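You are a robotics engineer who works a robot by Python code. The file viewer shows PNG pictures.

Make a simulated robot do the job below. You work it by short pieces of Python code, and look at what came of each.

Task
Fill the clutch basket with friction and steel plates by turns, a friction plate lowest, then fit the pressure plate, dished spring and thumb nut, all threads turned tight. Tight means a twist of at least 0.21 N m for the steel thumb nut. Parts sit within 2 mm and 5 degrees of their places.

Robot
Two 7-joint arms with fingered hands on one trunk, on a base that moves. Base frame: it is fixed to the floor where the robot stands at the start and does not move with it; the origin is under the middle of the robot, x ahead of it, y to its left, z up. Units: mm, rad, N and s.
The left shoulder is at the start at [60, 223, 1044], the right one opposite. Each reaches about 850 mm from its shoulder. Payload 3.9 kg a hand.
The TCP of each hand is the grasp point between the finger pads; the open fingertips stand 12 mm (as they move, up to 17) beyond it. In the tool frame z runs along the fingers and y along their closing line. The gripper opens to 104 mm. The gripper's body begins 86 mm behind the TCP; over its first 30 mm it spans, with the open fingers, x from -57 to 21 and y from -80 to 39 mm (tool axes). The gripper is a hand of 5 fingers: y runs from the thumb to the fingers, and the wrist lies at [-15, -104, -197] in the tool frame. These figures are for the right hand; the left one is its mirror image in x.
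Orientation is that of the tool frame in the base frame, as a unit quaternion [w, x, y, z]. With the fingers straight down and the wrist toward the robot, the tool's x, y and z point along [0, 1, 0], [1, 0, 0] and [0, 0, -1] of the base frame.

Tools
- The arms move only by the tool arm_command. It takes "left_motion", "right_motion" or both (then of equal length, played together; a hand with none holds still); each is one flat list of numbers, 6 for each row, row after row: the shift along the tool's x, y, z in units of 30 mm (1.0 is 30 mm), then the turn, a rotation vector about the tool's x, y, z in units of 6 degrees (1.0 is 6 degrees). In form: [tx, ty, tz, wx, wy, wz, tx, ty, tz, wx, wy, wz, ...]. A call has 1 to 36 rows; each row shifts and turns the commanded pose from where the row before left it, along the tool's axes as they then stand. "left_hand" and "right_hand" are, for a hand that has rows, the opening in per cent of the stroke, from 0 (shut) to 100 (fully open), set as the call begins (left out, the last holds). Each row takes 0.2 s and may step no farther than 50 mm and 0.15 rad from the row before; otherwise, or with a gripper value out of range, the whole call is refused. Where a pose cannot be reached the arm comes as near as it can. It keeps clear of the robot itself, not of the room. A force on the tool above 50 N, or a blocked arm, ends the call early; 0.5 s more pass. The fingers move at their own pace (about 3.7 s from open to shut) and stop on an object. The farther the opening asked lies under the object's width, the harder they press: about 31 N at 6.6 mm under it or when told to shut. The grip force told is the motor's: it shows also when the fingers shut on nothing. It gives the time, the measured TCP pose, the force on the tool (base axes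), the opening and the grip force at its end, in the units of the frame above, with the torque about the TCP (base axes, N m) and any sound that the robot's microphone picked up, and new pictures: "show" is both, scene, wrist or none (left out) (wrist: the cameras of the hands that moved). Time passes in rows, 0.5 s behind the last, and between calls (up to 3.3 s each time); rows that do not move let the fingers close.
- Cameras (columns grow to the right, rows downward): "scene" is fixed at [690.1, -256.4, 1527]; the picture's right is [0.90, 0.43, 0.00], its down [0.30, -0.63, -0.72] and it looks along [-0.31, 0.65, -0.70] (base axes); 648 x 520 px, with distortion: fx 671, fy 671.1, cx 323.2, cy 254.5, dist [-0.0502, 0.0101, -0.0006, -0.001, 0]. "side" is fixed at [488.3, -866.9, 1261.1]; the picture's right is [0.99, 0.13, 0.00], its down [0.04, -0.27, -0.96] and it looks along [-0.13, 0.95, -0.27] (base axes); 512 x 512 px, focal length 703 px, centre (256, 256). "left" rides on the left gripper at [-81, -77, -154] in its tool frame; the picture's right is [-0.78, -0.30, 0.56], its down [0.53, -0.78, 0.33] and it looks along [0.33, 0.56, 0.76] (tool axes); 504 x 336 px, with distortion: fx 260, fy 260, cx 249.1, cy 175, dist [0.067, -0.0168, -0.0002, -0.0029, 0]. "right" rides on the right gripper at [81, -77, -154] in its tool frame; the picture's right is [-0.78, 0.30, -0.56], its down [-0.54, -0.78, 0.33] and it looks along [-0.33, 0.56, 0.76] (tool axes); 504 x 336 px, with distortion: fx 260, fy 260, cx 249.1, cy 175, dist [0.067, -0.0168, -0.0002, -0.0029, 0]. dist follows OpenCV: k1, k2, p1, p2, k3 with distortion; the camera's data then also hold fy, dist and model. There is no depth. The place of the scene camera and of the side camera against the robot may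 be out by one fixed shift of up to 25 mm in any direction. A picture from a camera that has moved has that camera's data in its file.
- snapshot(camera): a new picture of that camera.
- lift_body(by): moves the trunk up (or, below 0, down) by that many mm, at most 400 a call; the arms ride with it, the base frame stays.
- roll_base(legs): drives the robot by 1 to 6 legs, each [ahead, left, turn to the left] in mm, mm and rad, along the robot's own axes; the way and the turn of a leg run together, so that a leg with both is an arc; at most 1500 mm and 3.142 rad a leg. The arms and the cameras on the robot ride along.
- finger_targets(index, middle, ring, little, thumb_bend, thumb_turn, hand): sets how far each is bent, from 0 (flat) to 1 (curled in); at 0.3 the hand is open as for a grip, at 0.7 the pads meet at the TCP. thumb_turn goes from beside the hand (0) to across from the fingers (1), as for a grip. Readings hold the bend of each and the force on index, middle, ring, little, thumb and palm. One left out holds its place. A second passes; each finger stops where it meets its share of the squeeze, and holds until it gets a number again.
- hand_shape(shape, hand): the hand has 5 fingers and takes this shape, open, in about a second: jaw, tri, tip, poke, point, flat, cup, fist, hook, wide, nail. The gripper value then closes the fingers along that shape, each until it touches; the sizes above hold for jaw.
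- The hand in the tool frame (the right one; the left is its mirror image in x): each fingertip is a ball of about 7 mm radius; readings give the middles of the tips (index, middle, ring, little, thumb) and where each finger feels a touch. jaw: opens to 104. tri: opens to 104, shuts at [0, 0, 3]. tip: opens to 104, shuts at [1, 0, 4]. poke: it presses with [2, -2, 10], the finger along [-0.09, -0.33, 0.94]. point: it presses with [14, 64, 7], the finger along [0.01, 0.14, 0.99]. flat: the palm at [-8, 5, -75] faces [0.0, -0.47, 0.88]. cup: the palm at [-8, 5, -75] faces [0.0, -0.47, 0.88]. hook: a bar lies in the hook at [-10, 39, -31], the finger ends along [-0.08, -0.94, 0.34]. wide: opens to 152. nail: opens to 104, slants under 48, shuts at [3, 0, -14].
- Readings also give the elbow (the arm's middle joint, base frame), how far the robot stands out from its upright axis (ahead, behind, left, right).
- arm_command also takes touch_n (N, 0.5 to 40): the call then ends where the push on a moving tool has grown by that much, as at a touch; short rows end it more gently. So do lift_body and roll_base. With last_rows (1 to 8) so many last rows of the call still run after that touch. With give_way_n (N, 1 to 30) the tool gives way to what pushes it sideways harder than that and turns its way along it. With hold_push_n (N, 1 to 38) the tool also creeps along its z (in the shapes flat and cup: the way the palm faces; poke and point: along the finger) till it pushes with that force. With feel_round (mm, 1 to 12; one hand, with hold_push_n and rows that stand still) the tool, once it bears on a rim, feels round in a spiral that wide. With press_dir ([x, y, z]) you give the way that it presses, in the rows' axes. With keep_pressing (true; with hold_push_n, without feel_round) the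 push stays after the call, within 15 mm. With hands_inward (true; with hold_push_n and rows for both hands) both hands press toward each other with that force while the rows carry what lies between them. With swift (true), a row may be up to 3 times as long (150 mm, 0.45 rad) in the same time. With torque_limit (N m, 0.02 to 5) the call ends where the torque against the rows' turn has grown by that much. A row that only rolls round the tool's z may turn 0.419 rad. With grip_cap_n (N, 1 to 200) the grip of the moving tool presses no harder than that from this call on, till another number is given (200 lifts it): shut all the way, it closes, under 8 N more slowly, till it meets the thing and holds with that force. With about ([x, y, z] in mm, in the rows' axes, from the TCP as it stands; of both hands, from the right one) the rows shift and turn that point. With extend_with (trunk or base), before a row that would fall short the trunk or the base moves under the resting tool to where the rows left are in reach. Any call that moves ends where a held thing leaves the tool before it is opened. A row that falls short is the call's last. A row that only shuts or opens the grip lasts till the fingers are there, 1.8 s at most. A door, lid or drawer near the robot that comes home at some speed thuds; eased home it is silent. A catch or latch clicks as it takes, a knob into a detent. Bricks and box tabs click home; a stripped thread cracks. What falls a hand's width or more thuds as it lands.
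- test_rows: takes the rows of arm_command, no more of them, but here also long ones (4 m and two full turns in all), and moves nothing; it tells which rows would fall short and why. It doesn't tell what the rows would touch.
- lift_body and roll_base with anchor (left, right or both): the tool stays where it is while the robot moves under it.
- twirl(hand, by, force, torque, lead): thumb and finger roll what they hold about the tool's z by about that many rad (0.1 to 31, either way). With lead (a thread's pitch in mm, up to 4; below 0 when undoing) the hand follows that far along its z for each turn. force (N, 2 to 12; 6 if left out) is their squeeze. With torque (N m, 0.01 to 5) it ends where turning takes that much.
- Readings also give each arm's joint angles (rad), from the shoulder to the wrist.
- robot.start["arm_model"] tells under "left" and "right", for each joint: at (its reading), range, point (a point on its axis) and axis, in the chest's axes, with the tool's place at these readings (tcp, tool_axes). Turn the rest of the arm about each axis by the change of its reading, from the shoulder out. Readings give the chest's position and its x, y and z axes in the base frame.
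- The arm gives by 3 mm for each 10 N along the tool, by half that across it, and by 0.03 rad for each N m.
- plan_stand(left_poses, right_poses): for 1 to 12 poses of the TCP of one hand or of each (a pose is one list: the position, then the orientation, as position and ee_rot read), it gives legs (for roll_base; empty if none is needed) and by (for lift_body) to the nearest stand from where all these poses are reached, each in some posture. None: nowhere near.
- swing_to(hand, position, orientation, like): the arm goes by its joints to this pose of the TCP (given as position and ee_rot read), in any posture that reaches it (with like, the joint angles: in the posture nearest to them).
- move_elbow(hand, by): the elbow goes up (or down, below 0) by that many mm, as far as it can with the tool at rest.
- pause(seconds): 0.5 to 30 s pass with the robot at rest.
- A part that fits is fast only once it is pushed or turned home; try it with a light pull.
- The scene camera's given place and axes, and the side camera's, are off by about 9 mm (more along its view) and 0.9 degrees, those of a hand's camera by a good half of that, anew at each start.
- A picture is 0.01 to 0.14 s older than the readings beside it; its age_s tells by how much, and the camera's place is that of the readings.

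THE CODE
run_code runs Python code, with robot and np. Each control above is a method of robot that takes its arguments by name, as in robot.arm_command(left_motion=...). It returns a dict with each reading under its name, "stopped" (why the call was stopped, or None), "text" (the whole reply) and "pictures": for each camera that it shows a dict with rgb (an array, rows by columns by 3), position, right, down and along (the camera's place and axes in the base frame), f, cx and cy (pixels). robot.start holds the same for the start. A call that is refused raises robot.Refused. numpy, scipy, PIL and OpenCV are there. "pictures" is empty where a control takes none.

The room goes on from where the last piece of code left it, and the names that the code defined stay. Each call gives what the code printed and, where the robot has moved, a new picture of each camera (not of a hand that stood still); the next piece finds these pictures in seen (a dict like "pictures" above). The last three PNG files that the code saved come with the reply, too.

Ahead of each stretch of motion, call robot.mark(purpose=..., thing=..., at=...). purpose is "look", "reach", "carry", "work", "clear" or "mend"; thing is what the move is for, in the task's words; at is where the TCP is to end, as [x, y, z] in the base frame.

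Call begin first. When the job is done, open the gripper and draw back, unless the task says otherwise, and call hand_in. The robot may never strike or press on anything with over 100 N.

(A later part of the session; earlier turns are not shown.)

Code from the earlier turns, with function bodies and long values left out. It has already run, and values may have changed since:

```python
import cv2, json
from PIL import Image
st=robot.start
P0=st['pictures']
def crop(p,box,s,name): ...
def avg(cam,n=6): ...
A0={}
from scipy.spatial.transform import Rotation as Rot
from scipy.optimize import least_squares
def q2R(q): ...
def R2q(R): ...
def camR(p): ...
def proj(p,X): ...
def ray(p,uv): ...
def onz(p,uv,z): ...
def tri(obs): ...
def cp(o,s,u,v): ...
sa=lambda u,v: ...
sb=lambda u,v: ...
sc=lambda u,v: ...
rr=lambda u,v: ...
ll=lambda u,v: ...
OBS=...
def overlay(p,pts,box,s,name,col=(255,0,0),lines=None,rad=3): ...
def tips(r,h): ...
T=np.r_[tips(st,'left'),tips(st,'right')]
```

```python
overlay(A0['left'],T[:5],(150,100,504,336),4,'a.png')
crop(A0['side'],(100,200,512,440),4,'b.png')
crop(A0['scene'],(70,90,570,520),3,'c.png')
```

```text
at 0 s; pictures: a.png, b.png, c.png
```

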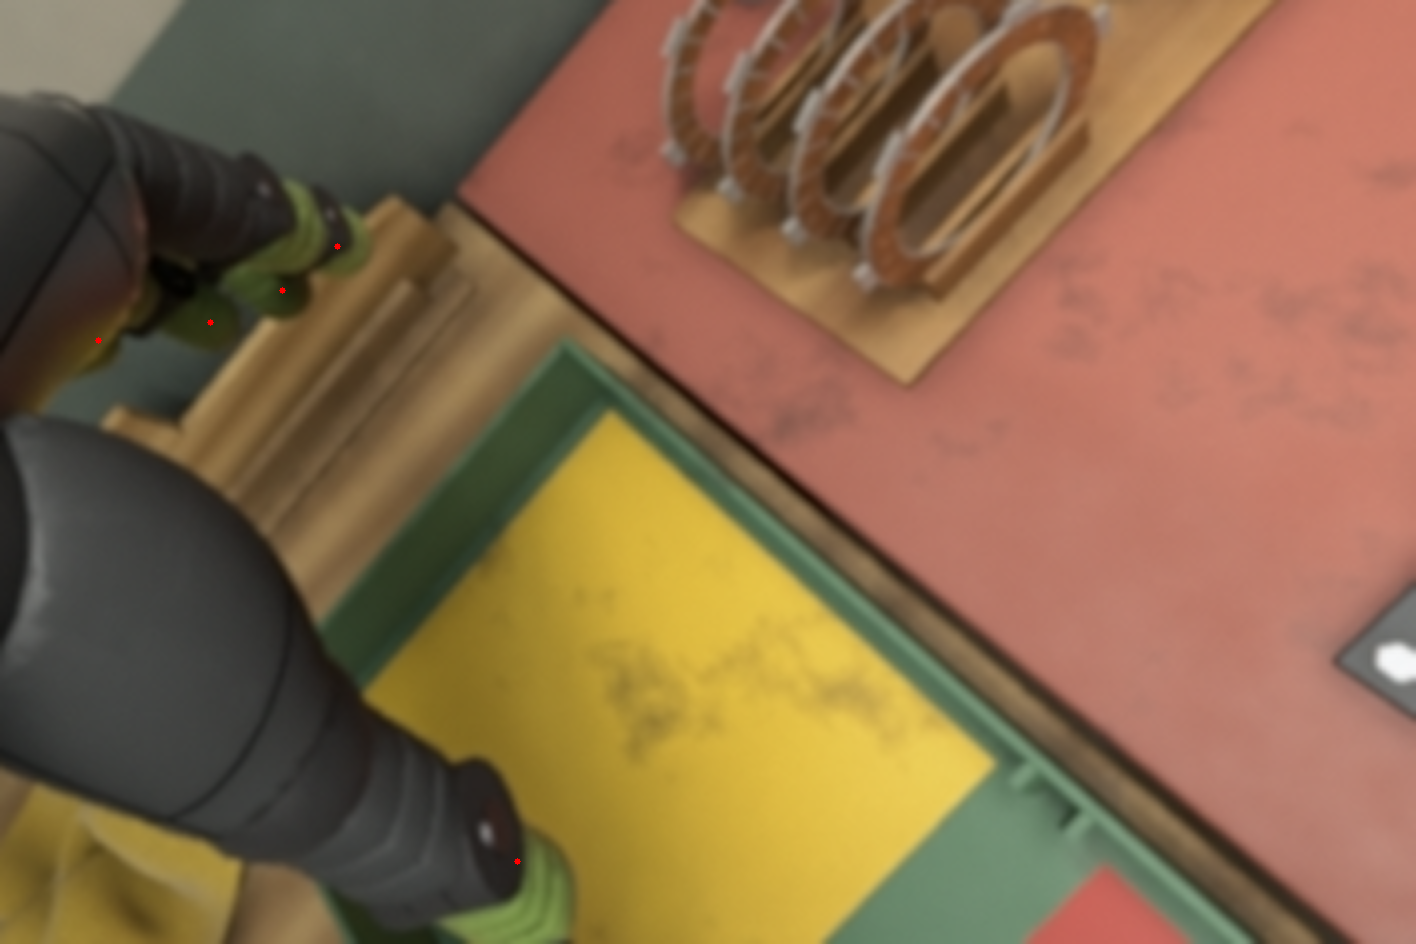

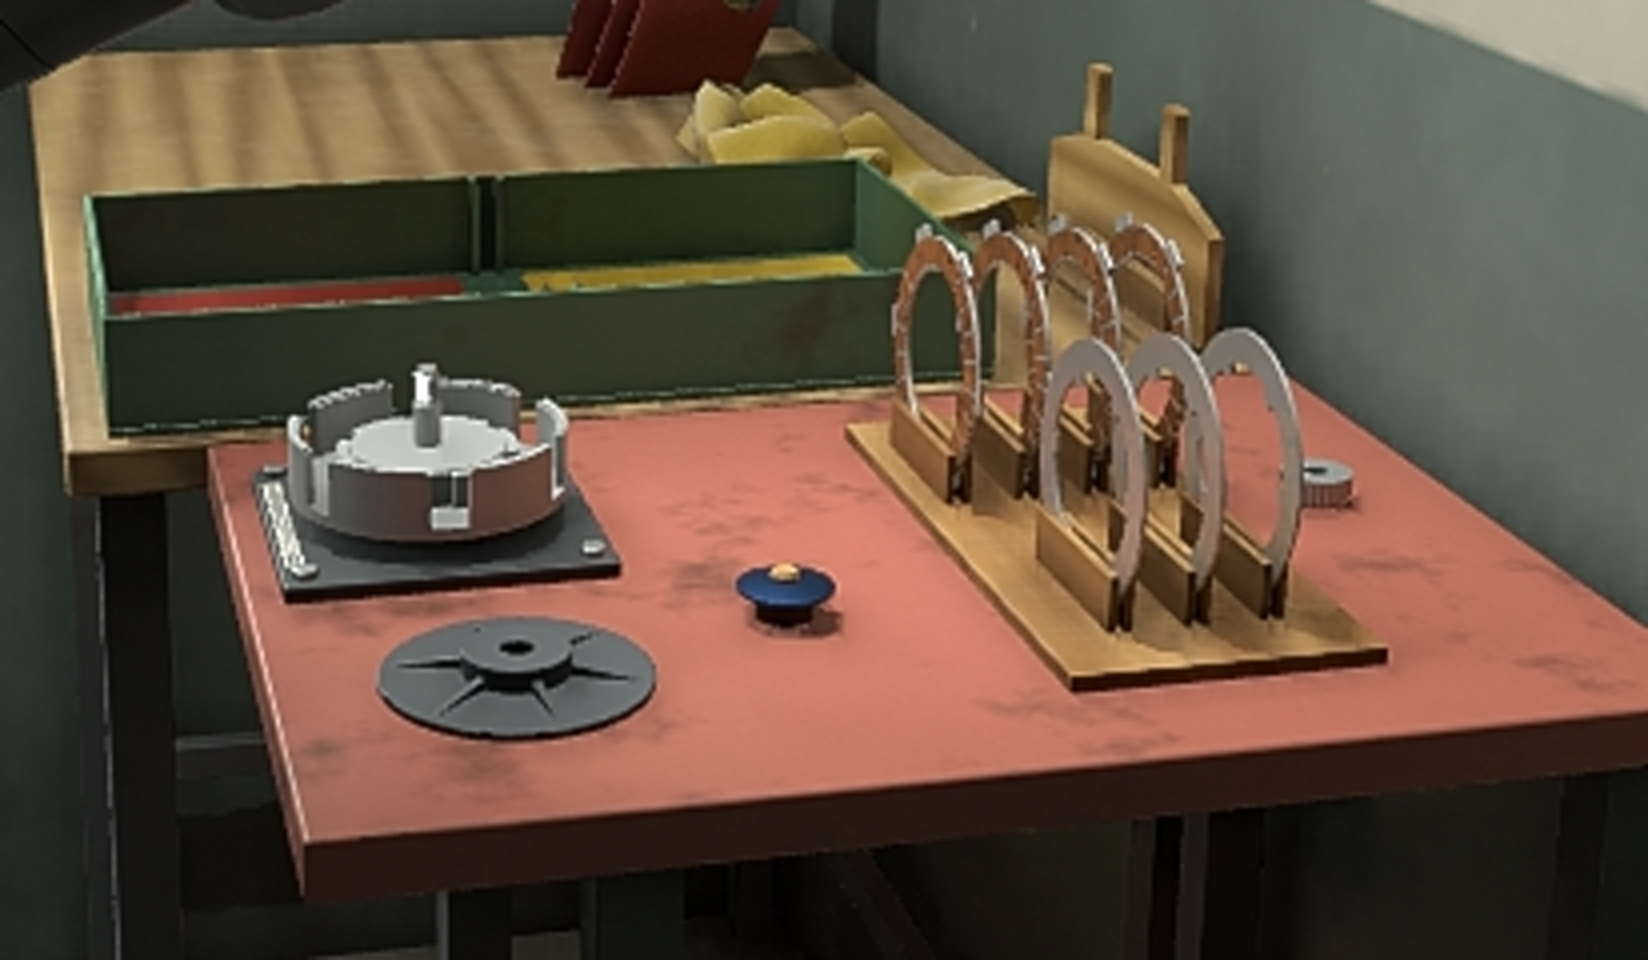

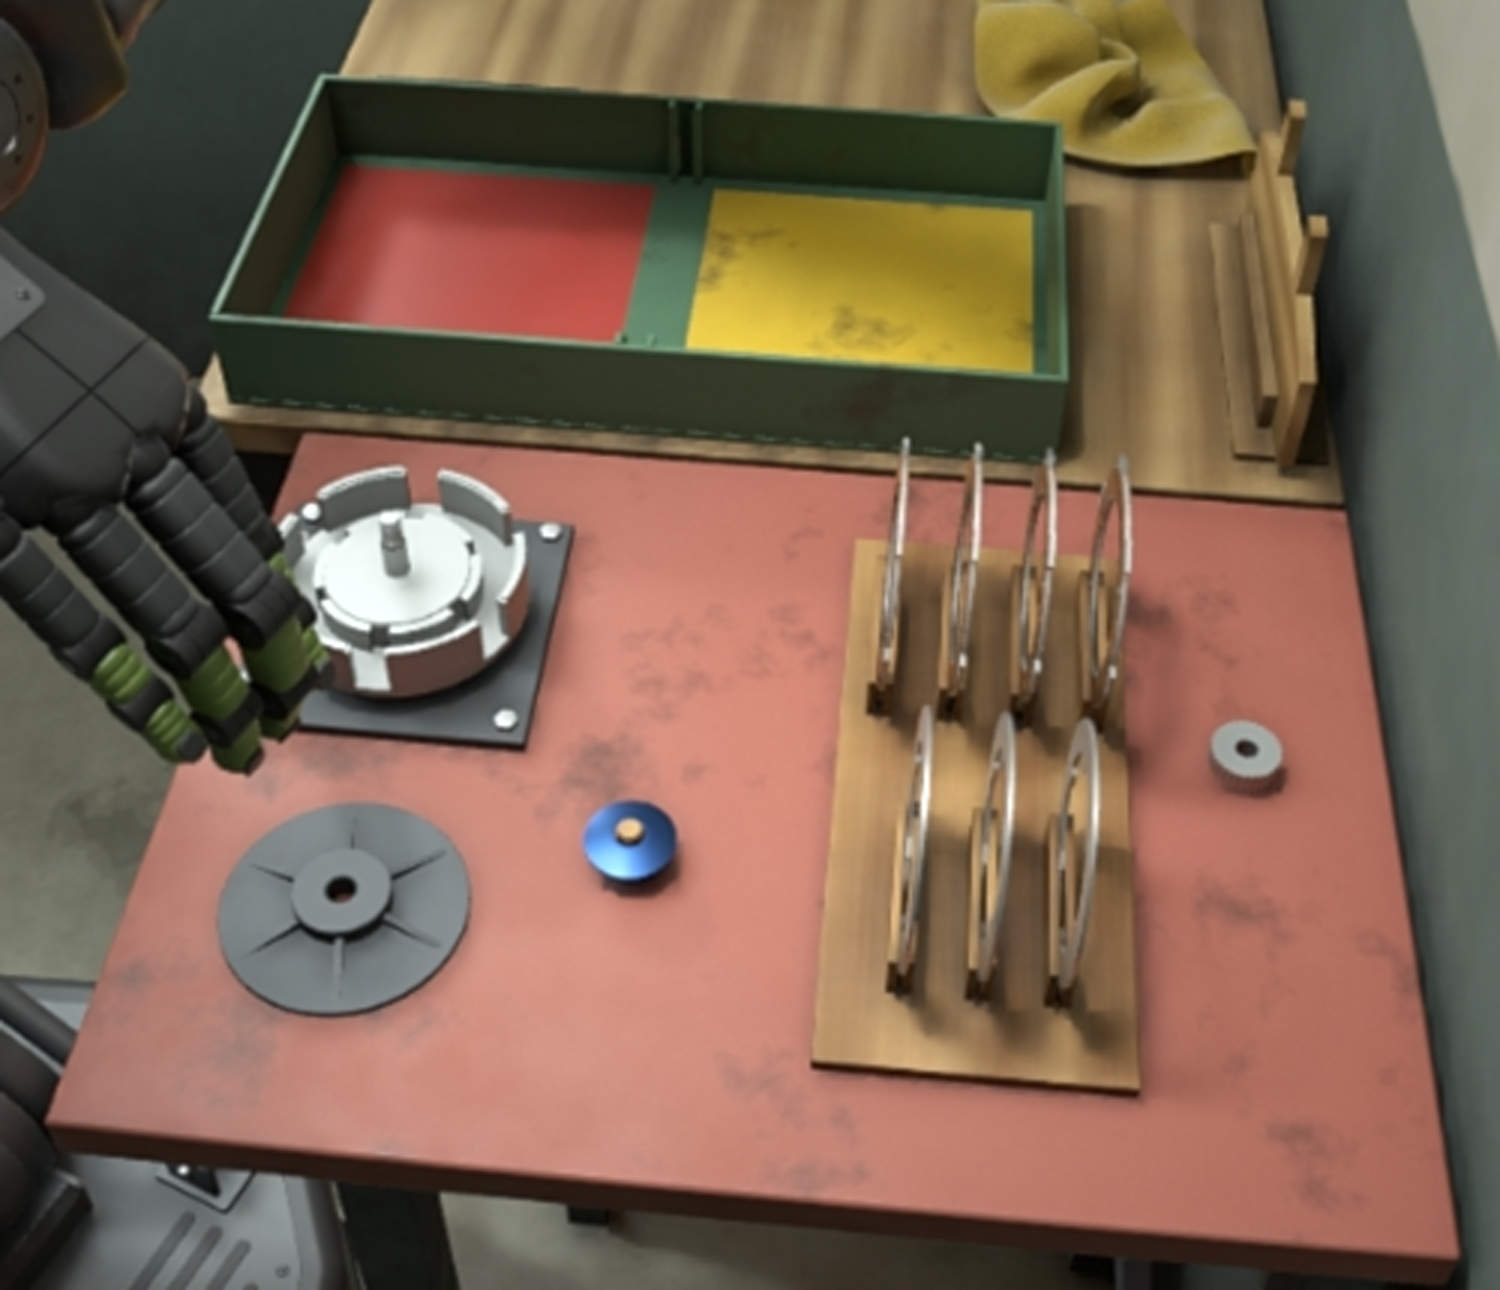

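```python
l2=lambda u,v:cp((150,100),4,u,v); sd2=lambda u,v:cp((100,200),4,u,v); s3=lambda u,v:cp((70,90),3,u,v)
s4=lambda u,v:cp((0,0),3,u,v); sd3=lambda u,v:cp((200,100),8,u,v); r2=lambda u,v:cp((180,120),5,u,v); sd4=lambda u,v:cp((300,240),8,u,v)
OBS.update({
'tFL':{'scene':s3(47,1120),'side':sd2(304,844)},
'tFR':{'scene':s3(1459,1261),'right':rr(745,220)},
'tBL':{'scene':s3(304,433),'side':sd2(208,447)},
'tBR':{'scene':s3(1346,511),'left':l2(457,192)},
'trayFR':{'scene':s3(1066,378),'left':l2(566,342)},
'trayFL':{'scene':s3(213,318),'side':sd2(103,317)},
'trayBL':{'scene':s3(322,76),'side':sd2(86,197)},
'trayBR':{'scene':s3(1061,123),'side':sd2(860,157)},
'bBR':{'scene':sa(657,201),'left':l2(1336,661)},
'boltBR':{'scene':sa(617,209),'left':l2(1397,662)},
'yBR':{'scene':s3(1033,210),'side':sd2(848,255)},
'rBRr':{'scene':s3(655,186),'side':sd2(459,279)},
'pin1':{'scene':s3(1297,106),'side':sd2(1100,67)},
'pin2':{'scene':s3(1318,222),'side':sd2(1177,107)},
})
OB=[]  # (cam, pic, name or xyz, uv, sigma)
for k,o in OBS.items():
    for c,uv in o.items(): OB.append((c,A0[c],k,uv,0.4))
TL=tips(st,'left');TR=tips(st,'right')
OB+=[('scene',A0['scene'],TL[4],s4(902,152),1.0),('scene',A0['scene'],TL[0],s4(1143,219),1.0),
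('scene',A0['scene'],TR[3],s4(386,1005),1.5),('scene',A0['scene'],TR[2],s4(446,1015),1.5),('scene',A0['scene'],TR[1],s4(484,983),1.5),
('side',A0['side'],TL[4],sd3(397,397),0.7),('side',A0['side'],TL[0],sd3(888,410),0.7),('side',A0['side'],TR[2],sd3(680,778),1.0),
('right',A0['right'],TR[0],r2(404,214),1.5),('right',A0['right'],TR[1],r2(477,268),1.5),('right',A0['right'],TR[2],r2(560,308),1.5),('right',A0['right'],TR[4],r2(187,978),2.5),
('left',A0['left'],TL[0],l2(340,243),1.5),('left',A0['left'],TL[1],l2(281,287),1.5),('left',A0['left'],TL[2],l2(210,320),1.5)]
CAMS=['scene','side','left','right']
CORR={c:np.zeros(6) for c in CAMS}
def fix(p,c,cr=None):
    cr=CORR[c] if cr is None else cr
    R=camR(p); q=dict(p); q['position']=np.array(p['position'])+R@cr[:3]
    R2=R@Rot.from_rotvec(cr[3:]).as_matrix(); q['right'],q['down'],q['along']=R2.T
    return q
PL=[['tFL','tFR','tBL','tBR'],['rFL','rFR','rBL'],['trayFR','trayFL','trayBL','trayBR'],['bFR','bBR'],['boltFR','boltBR'],['pin1','pin2']]
def BA(verbose=True):
    global PT
    names=sorted({o[2] for o in OB if isinstance(o[2],str)})
    X0=[tri([(fix(o[1],o[0]),o[3]) for o in OB if isinstance(o[2],str) and o[2]==n])[0] for n in names]
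    def f(x):
        cr={c:x[6*i:6*i+6]*[1,1,1,.001,.001,.001] for i,c in enumerate(CAMS)}; sh=x[24:27]
        P={n:x[27+3*i:30+3*i] for i,n in enumerate(names)}
        r=[]
        for c,p,n,uv,s in OB:
            X=P[n] if isinstance(n,str) else n
            r+=list((proj(fix(p,c,cr[c]),X)[0]-uv)/s)
        for c in ['scene','side']:
            r+=list((cr[c][:3]-camR(A0[c]).T@sh)/[5,5,8])+list(cr[c][3:]/0.01)
        for c in ['left','right']:
            r+=list(cr[c][:3]/[2.5,2.5,4])+list(cr[c][3:]/0.006)
        r+=list(sh/14)
        for g in PL:
            z=np.array([P[n][2] for n in g]); r+=list((z-z.mean())/0.3)
        return np.array(r)
    x0=np.r_[np.concatenate([CORR[c]*[1,1,1,1000,1000,1000] for c in CAMS]),0,0,0,np.ravel(X0)]
    s=least_squares(f,x0,loss='soft_l1',f_scale=2)
    cov=np.linalg.pinv(s.jac.T@s.jac); sd=np.sqrt(np.diag(cov))
    for i,c in enumerate(CAMS):
        CORR[c]=s.x[6*i:6*i+6]*[1,1,1,.001,.001,.001]; print(c,s.x[6*i:6*i+6],sd[6*i:6*i+6])
    PT={n:s.x[27+3*i:30+3*i] for i,n in enumerate(names)}
    print('shift',s.x[24:27],'rms',np.sqrt(np.mean(s.fun**2)))
    if verbose:
        for i,n in enumerate(names): print(n,PT[n],sd[27+3*i:30+3*i])
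    for i,o in enumerate(OB):
        if np.abs(s.fun[2*i:2*i+2]).max()>2: print('big',i,o[0],o[2],s.fun[2*i:2*i+2]*o[4])
BA()
```

```text
scene [ 2.36 13.91 -2.73 -5.53 10.36 -5.8 ] [2.38 2.28 2.65 3.   2.84 2.08]
side [13.02 10.05 -3.15  1.7   5.67 -4.95] [2.4  1.95 4.59 1.72 2.08 1.96]
left [-1.01 -0.52  5.26 -3.56  2.77 -5.64] [1.23 1.13 1.41 3.89 4.04 4.34]
right [ 1.6  -1.75 -2.9  -4.49 -3.03  1.73] [1.12 1.1  1.61 3.29 3.66 2.77]
shift [ 9.76 -6.86 -7.94] rms 0.50208964462098
bBR [317.35 335.64 805.5 ] [1.12 1.4  1.7 ]
bFR [365.35 205.61 805.51] [1.01 1.35 1.69]
boltBR [311.82 324.13 810.69] [1.13 1.39 1.68]
boltFR [352.6  210.71 810.86] [1.01 1.34 1.67]
nut [660.25 336.25 815.01] [1.31 1.6  1.84]
peg [435.24 175.13 820.55] [0.82 1.02 1.6 ]
pin1 [572.33 685.47 920.33] [1.23 3.33 1.72]
pin2 [608.28 587.79 920.4 ] [1.17 2.92 1.72]
pp [339.31  99.05 814.49] [0.94 1.07 1.6 ]
rBL [449.04 387.51 807.13] [0.94 1.39 1.56]
rBRr [221.43 609.75 804.1 ] [1.82 3.4  2.27]
rFL [547.67 115.56 807.06] [1.05 0.95 1.56]
rFR [669.04 160.41 807.13] [1.43 1.08 1.58]
stud [276.59 246.64 873.33] [1.17 1.54 1.6 ]
tBL [152.64 339.82 797.93] [1.64 1.89 1.62]
tBR [664.36 524.53 797.99] [1.39 2.04 1.62]
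tFL [288.66 -33.86 797.93] [1.21 1.5  1.6 ]
tFR [799.56 148.06 797.91] [2.03 1.26 1.62]
trayBL [ 27.08 555.55 857.84] [2.18 2.72 1.52]
trayBR [439.42 704.68 857.88] [1.23 2.78 1.52]
trayFL [104.58 342.17 857.87] [1.83 1.94 1.52]
trayFR [516.19 490.6  857.82] [0.99 1.58 1.49]
yBR [434.35 687.62 804.63] [1.42 3.75 2.35]
at 0 s; pictures: none, as the robot has not moved
```

```python
C0={c:fix(A0[c],c) for c in CAMS}
crop(A0['scene'],(155,238,265,340),12,'a.png')
crop(A0['side'],(160,283,260,355),14,'b.png')
```

```text
at 0 s; pictures: a.png, b.png
```

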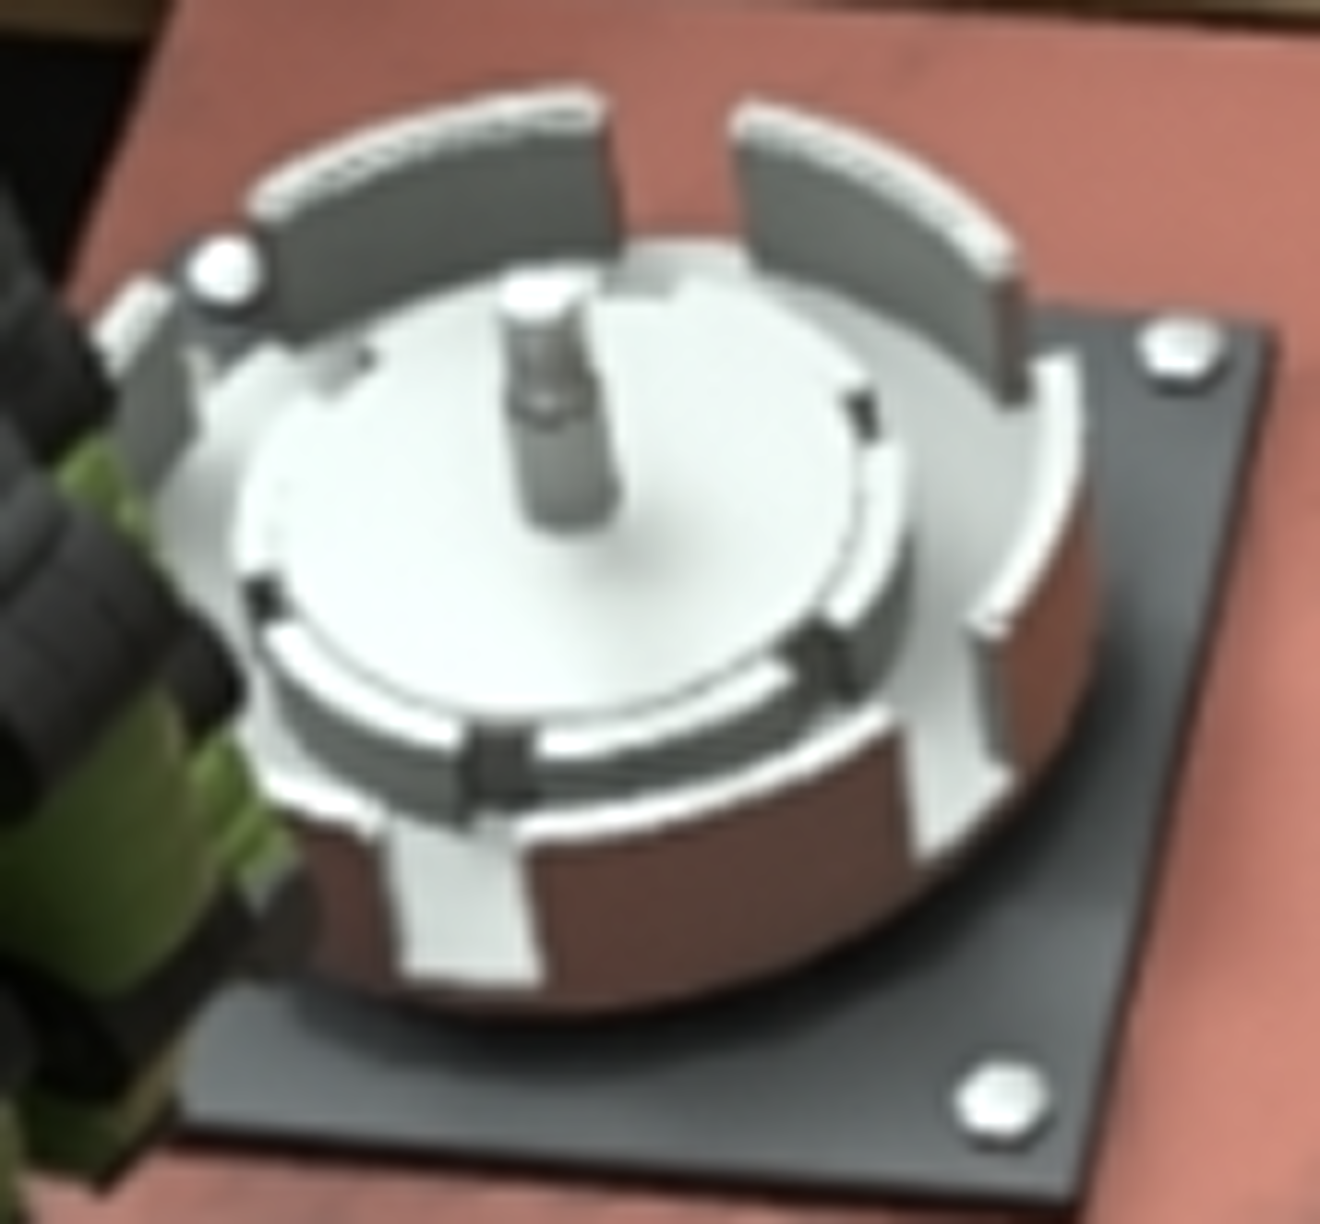

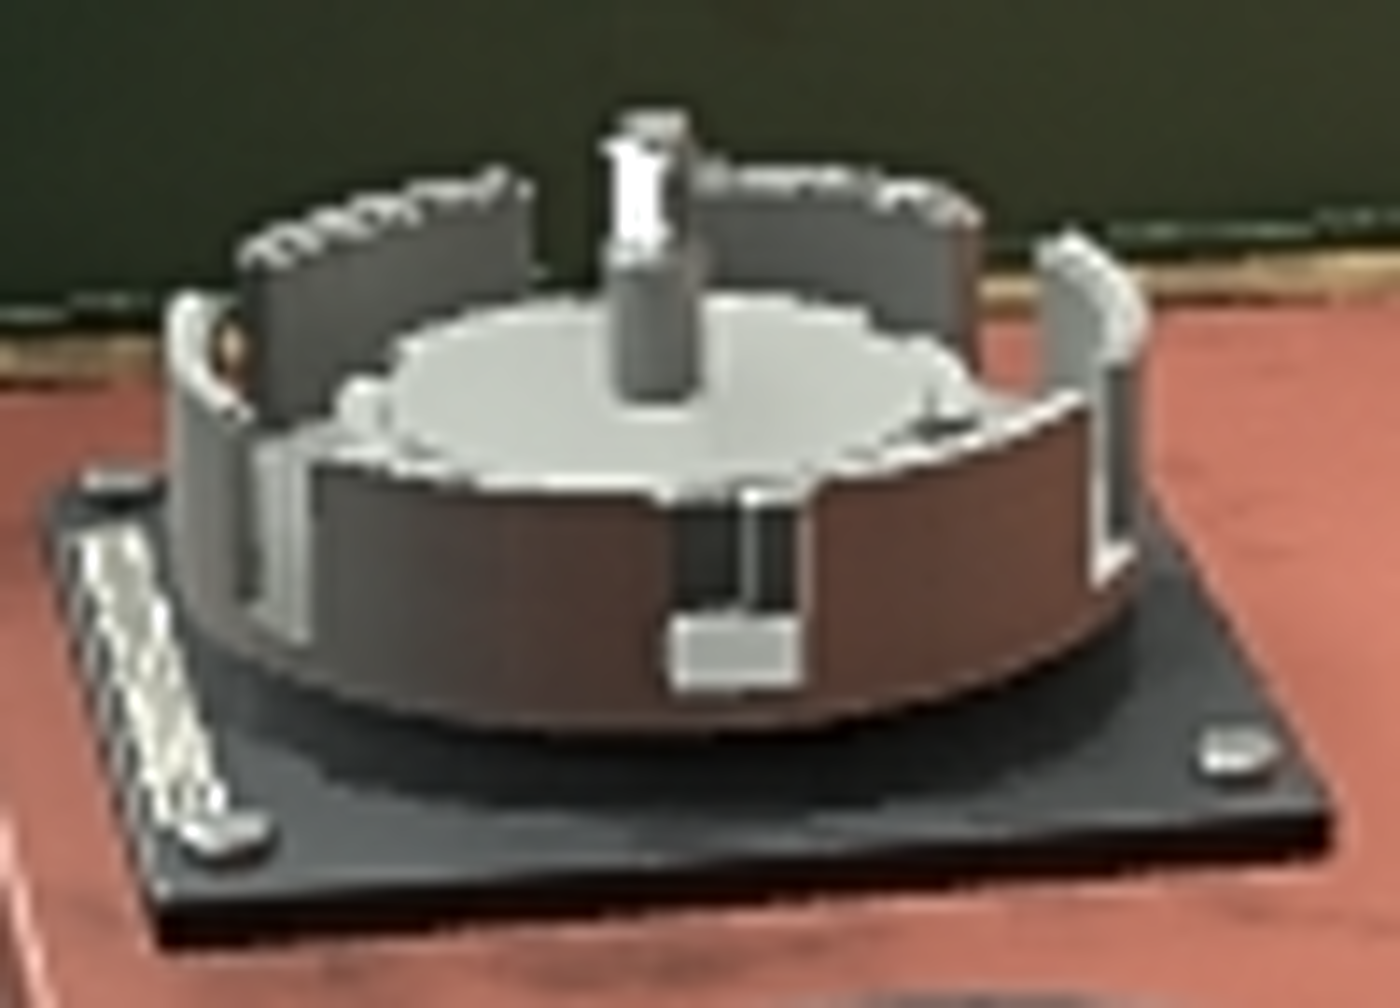

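```python
a=lambda u,v:cp((155,238),12,u,v); b=lambda u,v:cp((160,283),14,u,v)
S,D=C0['scene'],C0['side']
def t2(ua,ub): 
    X,e=tri([(S,ua),(D,ub)]); return X,np.ravel(e)
for n,ua,ub in [('slot floor L',a(404,975),b(672,692)),('slot floor R',a(545,985),b(803,688)),('slot top L',a(383,835),b(668,505)),('slot top R',a(523,845),b(808,495)),
 ('slot2 floor L',a(922,865),b(1097,588)),('slot2 floor R',a(1015,778),b(1135,555)),('slot2 top L',a(900,725),b(1090,408)),('stud top',a(540,295),b(652,122)),('stud base',a(570,497),b(657,388)),('stud shoulder',a(553,390),b(655,248))]:
    X,e=t2(ua,ub); d=X[:2]-[276.6,246.6]; print(n,X,e,np.hypot(*d),np.degrees(np.arctan2(d[1],d[0])))
def circ(c,r,z,a0=0,a1=360,n=90):
    t=np.radians(np.linspace(a0,a1,n)); return np.c_[c[0]+r*np.cos(t),c[1]+r*np.sin(t),np.full(n,z)]
BC=np.array([276.6,246.6])
for n,uv,z in [('g1a',a(468,748),840),('g1b',a(535,755),840),('g2a',a(795,680),840),('g2b',a(845,632),840),('g3',a(897,440),840),('g6a',a(265,638),840),('g6b',a(240,580),840),('hubtop',a(560,710),843),('hubtop',a(862,480),843),
  ('s4a',a(603,112),848),('s4b',a(735,120),848),('s3a',a(1005,265),848),('s3b',a(1058,358),848),('s5a',a(258,208),848),('s5b',a(160,290),848)]:
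    X=onz(S,uv,z); d=X[:2]-BC; print(n,X,np.hypot(*d),np.degrees(np.arctan2(d[1],d[0])))
```

```text
slot floor L [289.58 187.84 823.87] [-0.05 -0.04  0.04  0.03] 60.178928059355506 -77.54552625716222
slot floor R [303.92 194.37 822.63] [-0.04 -0.03  0.03  0.02] 58.945129385314196 -62.38819809978205
slot top L [289.33 189.06 846.56] [-0.17 -0.15  0.15  0.1 ] 58.93610723795605 -77.5245511615038
slot top R [304.65 194.22 846.92] [ 0.03  0.03 -0.03 -0.02] 59.41880859301746 -61.83328512199017
slot2 floor L [333.81 227.   824.4 ] [ 0.  0. -0. -0.] 60.47213842925561 -18.910939263252285
slot2 floor R [335.65 244.58 822.2 ] [ 0.1   0.09 -0.09 -0.06] 59.08918887342741 -1.9578031958237931
slot2 top L [332.87 227.58 847.13] [ 0.01  0.01 -0.01 -0.01] 59.396387143492525 -18.677935621676003
stud top [276.59 246.3  874.  ] [-0.25 -0.22  0.22  0.15] 0.3004275286666205 -91.52302063137263
stud base [276.27 246.57 839.95] [ 0.05  0.04 -0.04 -0.03] 0.3279484145282061 -174.88787331990122
stud shoulder [276.39 246.45 858.02] [-0.03 -0.02  0.02  0.02] 0.2573066296054368 -143.45366244318004
g1a [287.07 208.49 840.  ] 39.524390045325546 -74.64315793580782
g1b [294.42 210.91 840.  ] 39.89466576276378 -63.46567425341467
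g2a [314.72 233.5  840.  ] 40.31004669258334 -18.97178447206488
g2b [315.96 242.33 840.  ] 39.59270560496373 -6.1907108852858155
g3 [305.53 271.12 840.  ] 37.9274292430363 40.27967428221763
g6a [256.99 212.48 840.  ] 39.35187706245414 -119.88974954154062
g6b [249.28 218.77 840.  ] 38.99836340245364 -134.4724202902595
hubtop [295.03 215.77 843.  ] 35.91700437849049 -59.12606857145474
hubtop [306.96 261.44 843.  ] 33.78852623845452 26.051147902274224
s4a [249.99 296.4  848.  ] 56.46383514249749 118.11583202306863
s4b [265.   302.18 848.  ] 56.78288209721506 101.7906737076317
s3a [306.75 295.05 848.  ] 57.064008287923635 58.11005382562802
s3b [320.14 284.46 848.  ] 57.69705861174048 41.00464062520599
s5a [222.08 264.38 848.  ] 57.35071828086694 161.93623084036156
s5b [219.55 247.8  848.  ] 57.06170303016071 178.7950332638575
at 0 s; pictures: none, as the robot has not moved
```

```python
d=PT['rFR']-PT['rFL']; print(np.degrees(np.arctan2(d[1],d[0])),np.linalg.norm(d)); d=PT['rBL']-PT['rFL']; print(np.degrees(np.arctan2(d[1],d[0]))-90,np.linalg.norm(d))
d=PT['bBR']-PT['bFR']; print(np.degrees(np.arctan2(d[1],d[0]))-90,np.linalg.norm(d))
TH=np.radians(20); e1=np.array([np.cos(TH),np.sin(TH),0]); e2=np.array([-np.sin(TH),np.cos(TH),0]); ez=np.array([0,0,1.])
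E=np.c_[e1,e2,ez]
toT=lambda X:np.array(X)@E; frT=lambda X:np.array(X,float)@E.T
for n in PT: print(n,toT(PT[n]))
# slot ends
for n,ua,ub in [('S1 near bottom',sb(223,980),sd4(641,940)),('S2',sb(355,992),sd4(797,928)),('S3',sb(488,1002),sd4(945,916)),('S1 top L',sb(205,930),sd4(623,838)),('F1',sb(189,516),sd4(318,685)),('F2',sb(308,525),sd4(457,675)),('F3',sb(428,535),sd4(594,665)),('F4',sb(546,545),sd4(731,653)),('F1 top L',sb(172,465),sd4(300,592))]:
    X,e=t2(ua,ub); print(n,toT(X),e)
def onplane(p,uv,n,d0):
    d=np.atleast_2d(ray(p,uv)); t=(d0-p['position']@n)/(d@n); X=p['position']+d*t[:,None]
    return X[0] if np.ndim(uv)==1 else X
def rect(p,o,ax,ay,w,h,s):
    xs=(np.arange(int(w*s))+.5)/s-w/2; ys=h/2-(np.arange(int(h*s))+.5)/s
    G=np.array(o)[None,None]+xs[None,:,None]*ax+ys[:,None,None]*ay
    uv=proj(p,G.reshape(-1,3)).reshape(G.shape[0],G.shape[1],2).astype(np.float32)
    return cv2.remap(p['rgb'],uv[...,0],uv[...,1],cv2.INTER_CUBIC)
```

```text
20.281112181999724 129.3985963644083
19.934365789160253 289.29154949914124
20.261679464975316 138.61202615548396
bBR [413.01 206.86 805.5 ]
bFR [413.64  68.25 805.51]
boltBR [403.87 197.94 810.69]
boltFR [403.4   77.4  810.86]
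nut [735.43  90.15 815.01]
peg [468.89  15.71 820.55]
pin1 [772.26 448.38 920.33]
pin2 [772.63 344.3  920.4 ]
pp [352.72 -22.97 814.49]
rBL [554.49 210.56 807.13]
rBRr [416.62 497.24 804.1 ]
rFL [554.16 -78.73 807.06]
rFR [683.56 -78.09 807.13]
stud [344.26 137.17 873.33]
tBL [259.67 267.12 797.93]
tBR [803.7  265.67 797.99]
tFL [ 259.67 -130.54  797.93]
tFR [ 801.98 -134.34  797.91]
trayBL [215.46 512.79 857.84]
trayBR [653.93 511.89 857.88]
trayFL [215.3  285.76 857.87]
trayFR [652.85 284.47 857.82]
yBR [643.34 497.59 804.63]
S1 near bottom [586.9  -46.35 809.94] [-0.01 -0.    0.01  0.  ]
S2 [619.06 -46.63 809.78] [ 0.15  0.12 -0.14 -0.05]
S3 [651.07 -45.63 808.93] [-0. -0.  0.  0.]
S1 top L [581.46 -47.07 832.09] [ 0.12  0.1  -0.11 -0.04]
F1 [571.12  97.86 809.55] [ 0.04  0.04 -0.04 -0.02]
F2 [603.49  98.46 809.06] [-0.01 -0.01  0.01  0.  ]
F3 [635.93  98.87 808.58] [-0.18 -0.15  0.17  0.07]
F4 [667.86  98.04 809.24] [-0.19 -0.14  0.17  0.07]
F1 top L [565.51  96.3  832.07] [ 0.09  0.07 -0.08 -0.04]
at 0 s; pictures: none, as the robot has not moved
```

```python
def grid(im,w,h,s,step=10,circs=()):
    im=im.copy()
    for k in np.arange(-(w//2//step)*step,w/2,step):
        x=int((k+w/2)*s); cv2.line(im,(x,0),(x,8 if k else im.shape[0]),(255,255,0),1)
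    for k in np.arange(-(h//2//step)*step,h/2,step):
        y=int((h/2-k)*s); cv2.line(im,(0,y),(8 if k else im.shape[1],y),(255,255,0),1)
    for r in circs: cv2.circle(im,(int(w/2*s),int(h/2*s)),int(r*s),(0,255,255),1,cv2.LINE_AA)
    return im
o=frT([586.9,-6,861.5])
Image.fromarray(np.hstack([grid(rect(C0[c],o,-e2,ez,140,140,4),140,140,4,circs=(54,40)) for c in ['side','right','left']])).save('a.png')
o=frT([571,138,861.5])
Image.fromarray(np.hstack([grid(rect(C0[c],o,-e2,ez,140,140,4),140,140,4,circs=(54,40)) for c in ['side','right','left']])).save('b.png')
```

```text
at 0 s; pictures: a.png, b.png
```

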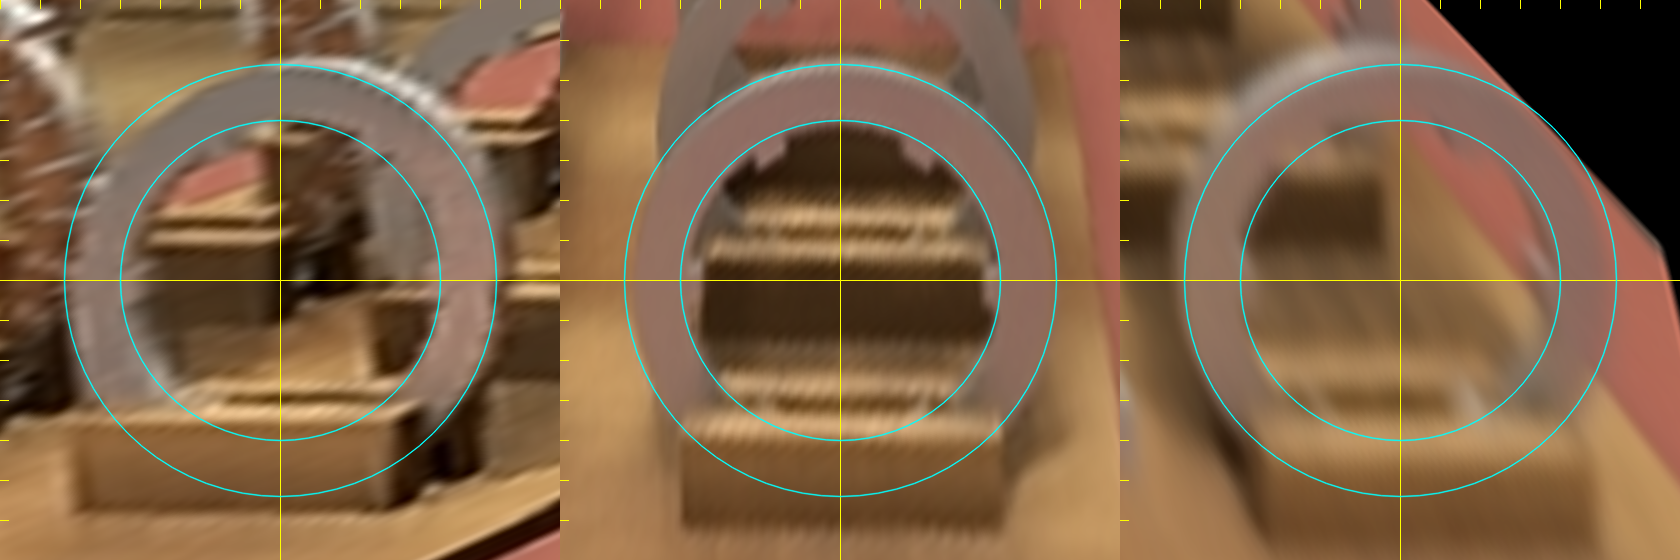

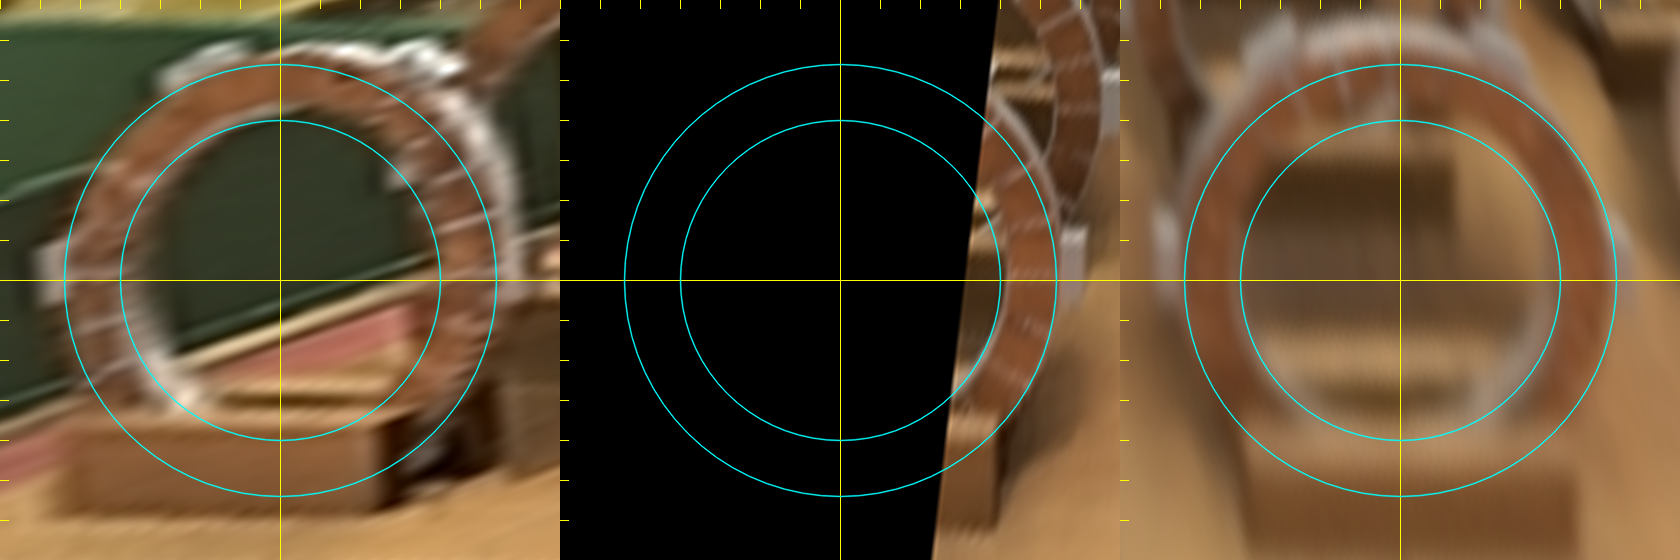

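```python
AM=st['arm_model']
def FK(h,q,r):
    m=AM[h]; R=np.eye(3); t=np.zeros(3); pts=[]
    for i in range(7):
        p=np.array(m['point'][i]); ax=np.array(m['axis'][i]); ax/=np.linalg.norm(ax)
        pts.append(R@p+t)
        Ri=Rot.from_rotvec(ax*(q[i]-m['at'][i])).as_matrix()
        t=R@(p-Ri@p)+t; R=R@Ri
    Cc=np.array(r['chest axes']).T; c=np.array(r['chest position'])
    return c+Cc@(R@np.array(m['tcp'])+t), Cc@R@np.array(m['tool_axes']).T, c+np.array(pts)@Cc.T
for h in ['left','right']:
    p,R,pts=FK(h,st[h+'_joint angles'],st); print(p,R2q(R),pts[3],pts[5])
def IK(h,p,R,r,q0,w=0.3):
    lo,hi=np.array(AM[h]['range']).T
    def f(q):
        a,B,_=FK(h,q,r); return np.r_[a-p,200*Rot.from_matrix(B@R.T).as_rotvec(),w*(q-q0)]
    s=least_squares(f,np.clip(q0,lo+1e-3,hi-1e-3),bounds=(lo,hi)); q=s.x
    return q,np.linalg.norm(s.fun[:6]),np.minimum(q-lo,hi-q).min(),FK(h,q,r)[2]
def Rpick(h,al):
    al=np.radians(al); z=np.cos(al)*e1-np.sin(al)*ez; y=e2 if h=='left' else -e2
    return np.c_[np.cross(y,z),y,z]
def Rplace(h,al,yaw):
    return Rot.from_rotvec(ez*np.radians(yaw)).as_matrix()@Rot.from_rotvec(e2*np.pi/2).as_matrix()@Rpick(h,al)
B3=np.array([276.5,246.5,840])
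for h in ['left','right']:
    q0=np.array(st[h+'_joint angles'])
    for al in [30]:
        for n,p in [('F1',frT([571,138,863])),('F4',frT([667,138,863])),('S1',frT([587,-6,862])),('S3',frT([651,-6,862]))]:
            q,e,m,pts=IK(h,p,Rpick(h,al),st,q0); print(h,al,n,q,round(e,1),round(m,2),'elbow',pts[3],'wrist',pts[5])
        for yaw in [0,-60,-120,180,120,60]:
            q,e,m,pts=IK(h,B3,Rplace(h,al,yaw),st,q0); print(h,al,yaw,q,round(e,1),round(m,2),'elbow',pts[3],'wrist',pts[5])
```

```text
[ 375.6   463.73 1096.29] [np.float64(-0.00093342557360667), np.float64(0.7075890775204965), np.float64(0.7066177683062062), np.float64(0.002855801874753597)] [  71.03  549.69 1076.92] [ 270.6  477.8 1293.4]
[ 364.88    2.22 1093.45] [np.float64(-0.0003947552238638821), np.float64(0.7070178095962828), np.float64(0.707194761907596), np.float64(0.0011089690916207698)] [ 344.8  -287.18 1192.56] [ 260.24  -13.17 1290.58]
left 30 F1 [ 0.5   0.3  -0.41  2.21 -0.85 -2.01  2.13] 0.0 0.0 elbow [178.72 311.12 751.68] wrist [357.5  165.71 948.55]
left 30 F4 [ 0.73  0.42 -0.46  1.9  -0.59 -1.92  2.31] 0.0 0.09 elbow [233.32 349.28 796.27] wrist [447.69 198.54 948.54]
left 30 S1 [ 0.7  -0.04 -0.58  1.82 -1.06 -2.01  2.21] 0.0 0.0 elbow [237.29 197.88 769.85] wrist [421.78  35.86 947.55]
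left 30 S3 [ 0.89  0.09 -0.65  1.62 -0.79 -2.01  2.38] 0.0 0.0 elbow [284.98 240.01 806.6 ] wrist [481.9   57.75 947.54]
left 30 0 [-0.72  2.57  0.64  2.14  2.25 -1.6   2.8 ] 0.0 0.0 elbow [ 289.98  391.35 1207.14] wrist [ 392.6   177.53 1018.43]
left 30 -60 [-1.05  2.57  1.11  2.48  1.67 -1.98  2.54] 0.0 0.0 elbow [ 330.28  386.3  1133.5 ] wrist [ 274.82  111.44 1018.41]
left 30 -120 [-1.15  2.54  1.22  2.51  1.24 -1.94  1.6 ] 84.5 0.0 elbow [ 333.41  393.79 1105.4 ] wrist [ 263.62  111.51 1019.89]
left 30 180 [-0.39  0.93  0.74  2.51  1.66 -1.28 -0.95] 64.0 0.0 elbow [-26.17 494.32 880.67] wrist [ 224.83  385.52 1011.12]
left 30 120 [ 0.13  0.76  0.44  2.38  1.94 -1.9  -1.57] 0.0 0.1 elbow [ 67.92 455.69 813.03] wrist [ 278.04  381.51 1018.48]
left 30 60 [-0.43  2.57  0.06  2.11  2.86 -1.22  2.92] 0.0 0.0 elbow [ 233.1   400.55 1259.57] wrist [ 394.28  312.57 1018.43]
right 30 F1 [ 1.5  -0.4  -1.65  1.37 -2.86  1.73 -0.07] 94.2 0.0 elbow [343.97 -76.81 972.69] wrist [300.24 222.84 960.86]
right 30 F4 [ 1.54 -0.4  -1.64  1.13 -2.86  1.43 -0.15] 115.1 0.0 elbow [346.21 -76.8  982.24] wrist [375.   223.98 958.87]
right 30 S1 [ 1.52 -0.4  -1.67  1.2  -2.86  1.9  -0.08] 5.1 0.0 elbow [344.98 -76.84 976.75] wrist [349.95 224.87 948.68]
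right 30 S3 [ 1.54 -0.4  -1.65  1.02 -2.86  1.66 -0.15] 24.1 0.0 elbow [346.52 -76.82 983.63] wrist [405.5  218.65 950.99]
right 30 0 [ 1.77 -0.4  -1.57  1.29 -1.24  1.93 -0.3 ] 104.0 0.0 elbow [ 352.84  -76.77 1050.75] wrist [ 337.9   225.91 1050.39]
right 30 -60 [ 1.68 -0.4  -1.57  1.07 -0.88  1.72  0.51] 33.5 0.0 elbow [ 352.26  -76.77 1025.31] wrist [ 403.24  221.95 1021.89]
right 30 -120 [ 2.31 -0.34 -2.18  1.55 -2.86 -0.69 -2.53] 0.0 0.0 elbow [ 321.57  -97.35 1196.42] wrist [ 364.54  144.05 1018.31]
right 30 180 [ 1.93 -0.2  -1.76  1.96 -2.26  0.83 -2.7 ] 0.0 0.2 elbow [ 371.01 -137.47 1100.03] wrist [ 231.81  119.01 1018.31]
right 30 120 [ 1.52 -0.4  -1.57  1.86 -2.55  1.8  -2.14] 40.3 0.0 elbow [345.04 -76.76 977.16] wrist [ 173.27  169.56 1017.9 ]
right 30 60 [ 1.8  -0.4  -1.57  1.62 -1.87  1.9  -1.2 ] 107.4 0.0 elbow [ 352.5   -76.77 1060.07] wrist [ 238.82  204.08 1054.1 ]
at 0 s; pictures: none, as the robot has not moved
```

```python
import time
def Rpk(sg,al):
    al=np.radians(al); z=np.cos(al)*e1-np.sin(al)*ez; y=sg*e2
    return np.c_[np.cross(y,z),y,z]
def Rpl(sg,al,yaw): return Rot.from_rotvec(ez*np.radians(yaw)).as_matrix()@Rot.from_rotvec(e2*np.pi/2).as_matrix()@Rpk(sg,al)
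def rod(a,t):
    K=np.array([[0,-a[2],a[1]],[a[2],0,-a[0]],[-a[1],a[0],0]]); return np.eye(3)+np.sin(t)*K+(1-np.cos(t))*K@K
AMn={h:(np.array(AM[h]['point']),np.array(AM[h]['axis'])/np.linalg.norm(AM[h]['axis'],axis=1)[:,None],np.array(AM[h]['at']),np.array(AM[h]['tcp']),np.array(AM[h]['tool_axes']).T,np.array(AM[h]['range'])) for h in AM}
def FKJ(h,q,Cc,c):
    P,A,at,tcp,TA,_=AMn[h]; R=Cc.copy(); t=c.copy(); pts=np.zeros((7,3)); ax=np.zeros((7,3))
    for i in range(7):
        pts[i]=R@P[i]+t; ax[i]=R@A[i]; Ri=rod(A[i],q[i]-at[i]); t=R@(P[i]-Ri@P[i])+t; R=R@Ri
    p=R@tcp+t
    return p,R@TA,pts,np.r_[np.cross(ax,p-pts).T,200*ax.T]
def ikn(h,p,R,Cc,c,q,it=60,ns=0.0):
    lo,hi=AMn[h][5].T; q=np.array(q,float)
    for k in range(it):
        a,B,pts,J=FKJ(h,q,Cc,c); e=np.r_[p-a,200*Rot.from_matrix(R@B.T).as_rotvec()]
        if np.linalg.norm(e)<0.3: break
        dq=J.T@np.linalg.solve(J@J.T+100*np.eye(6),e); m=np.abs(dq).max()
        q=np.clip(q+dq*min(1,0.4/m),lo,hi)
    return q,np.linalg.norm(e),np.minimum(q-lo,hi-q).min(),pts
rng=np.random.default_rng(0)
def best(h,p,R,lift=0,n=14):
    Cc=np.array(st['chest axes']).T; c=np.array(st['chest position'])+[0,0,lift]; lo,hi=AMn[h][5].T; out=[]
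    for k in range(n):
        q,e,m,pts=ikn(h,p,R,Cc,c,rng.uniform(lo*.8,hi*.8),30)
        if e<1 and pts[3][2]>930: out.append((m,q,pts[3]))
    return max(out,key=lambda x:x[0]) if out else None
t0=time.time()
for h,sg in [('left',1),('left',-1),('right',1)]:
  for lift in [0,180]:
    print('==',h,sg,lift); al=35
    for n,p,R in [('F1',frT([571,138,863]),Rpk(sg,al)),('F4',frT([667,138,863]),Rpk(sg,al)),('S1',frT([587,-6,862]),Rpk(sg,al))]+[(y,B3,Rpl(sg,al,y)) for y in [0,-60,-120,60,120]]:
        o=best(h,p,R,lift); print(n,None if o is None else (round(o[0],2),o[1],o[2].round()))
print(time.time()-t0)
```

```text
== left 1 0
F1 (np.float64(0.05), array([-1.04,  2.45,  0.85,  2.21,  0.92, -1.96, -2.53]), array([ 310.,  421., 1123.]))
F4 None
S1 None
0 (np.float64(0.05), array([ 2.39,  0.57, -2.52,  2.09, -0.85,  1.63, -0.43]), array([ 295.,  389., 1202.]))
-60 None
-120 None
60 (np.float64(0.28), array([ 1.85,  1.27, -1.81,  2.08,  2.35, -1.69, -2.72]), array([ 175.,  530., 1052.]))
120 (np.float64(0.12), array([ 1.2 ,  1.8 , -1.24,  2.39, -0.78,  0.99,  0.92]), array([  16.,  547., 1080.]))
== left 1 180
F1 (np.float64(0.06), array([ 1.42,  0.68, -2.06,  1.88,  0.44, -1.95, -2.55]), array([ 309.,  415., 1130.]))
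F4 (np.float64(0.05), array([ 0.71,  0.56, -0.86,  1.57,  2.81,  1.76, -0.28]), array([215., 385., 985.]))
S1 (np.float64(0.03), array([ 1.41,  0.27, -1.97,  1.5 , -2.55,  1.98,  0.53]), array([ 359.,  294., 1110.]))
0 None
-60 (np.float64(0.19), array([ 1.7 ,  0.36, -2.37,  2.15, -1.85,  1.76, -0.55]), array([ 370.,  326., 1196.]))
-120 (np.float64(0.03), array([-0.27,  0.54, -0.61,  2.49, -0.69, -1.52,  0.35]), array([-50., 381., 959.]))
60 (np.float64(0.51), array([ 1.21,  1.13, -1.61,  1.84, -1.14,  1.49,  0.2 ]), array([ 195.,  511., 1143.]))
120 (np.float64(0.39), array([ 0.01,  1.47, -0.59,  2.13, -1.02,  0.71,  0.64]), array([  69.,  548., 1179.]))
== left -1 0
F1 (np.float64(0.22), array([-0.47,  1.52,  0.45,  2.3 ,  0.76, -0.47, -0.43]), array([  69.,  551., 1026.]))
F4 (np.float64(0.57), array([ 1.25,  1.39, -1.2 ,  1.94, -2.02,  0.42,  2.33]), array([ 132.,  542., 1014.]))
S1 (np.float64(0.31), array([ 1.38,  1.08, -1.36,  2.21,  0.48, -0.84, -0.1 ]), array([222., 503., 987.]))
0 (np.float64(0.4), array([ 0.69,  1.44, -0.63,  2.11,  2.26, -1.31, -0.52]), array([ 101.,  547., 1006.]))
-60 (np.float64(0.32), array([ 1.85,  0.97, -1.86,  1.96,  2.34, -1.69, -1.11]), array([ 261.,  482., 1059.]))
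-120 (np.float64(0.0), array([ 1.79,  0.63, -1.81,  2.19, -1.07,  2.01,  1.68]), array([ 335.,  401., 1052.]))
60 None
120 None
== left -1 180
F1 (np.float64(0.51), array([ 0.87,  1.35, -1.43,  2.  , -0.64, -0.35,  0.71]), array([ 121.,  538., 1156.]))
F4 (np.float64(0.84), array([ 1.08,  1.21, -1.49,  1.67, -0.55, -0.14,  0.7 ]), array([ 167.,  522., 1142.]))
S1 (np.float64(0.59), array([ 1.21,  0.95, -1.71,  1.92, -0.27, -0.64,  0.45]), array([ 236.,  478., 1116.]))
0 (np.float64(0.61), array([ 0.18,  1.  , -0.35,  1.85,  1.8 , -1.4 , -0.73]), array([  80.,  496., 1043.]))
-60 (np.float64(0.49), array([ 1.38,  0.85, -1.82,  1.7 ,  2.01, -1.52, -1.3 ]), array([ 275.,  455., 1137.]))
-120 (np.float64(0.0), array([ 1.23,  0.59, -1.75,  1.92, -1.64,  2.01,  1.53]), array([ 305.,  389., 1083.]))
60 (np.float64(0.29), array([ 1.25,  1.6 , -2.1 ,  2.23,  1.93,  0.11, -0.19]), array([  63.,  551., 1211.]))
120 (np.float64(0.02), array([-0.75,  0.45, -0.09,  2.5 , -0.44, -0.87,  1.74]), array([-164.,  363., 1030.]))
== right 1 0
F1 (np.float64(0.01), array([ 1.87, -0.28, -1.88,  1.36, -2.51,  0.49, -3.  ]), array([ 368., -116., 1075.]))
F4 None
S1 (np.float64(0.55), array([ 1.61,  0.15, -1.58,  1.57,  0.84, -0.55, -0.49]), array([ 383., -252., 1000.]))
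0 (np.float64(0.08), array([ 1.5 , -0.32, -1.43,  1.1 ,  2.07, -1.34, -0.39]), array([ 356., -102.,  973.]))
-60 (np.float64(0.06), array([ 2.46, -0.34, -2.26,  1.91, -0.6 , -0.25, -2.49]), array([ 298.,  -99., 1233.]))
-120 None
60 None
120 None
== right 1 180
F1 (np.float64(0.11), array([ 0.97, -0.29, -1.36,  1.06,  0.35, -0.48, -0.77]), array([ 281., -111., 1011.]))
F4 None
S1 (np.float64(0.48), array([ 1.3 ,  0.08, -1.72,  1.3 ,  0.4 , -0.28, -0.32]), array([ 353., -229., 1080.]))
0 None
-60 (np.float64(0.44), array([ 0.91,  0.04, -1.49,  1.65,  0.73, -0.8 ,  0.88]), array([ 281., -216.,  983.]))
-120 (np.float64(0.05), array([-0.15, -0.35, -1.04,  1.72, -0.83, -1.03,  1.33]), array([-29., -95., 936.]))
60 None
120 None
3.7967426776885986
at 0 s; pictures: none, as the robot has not moved
```

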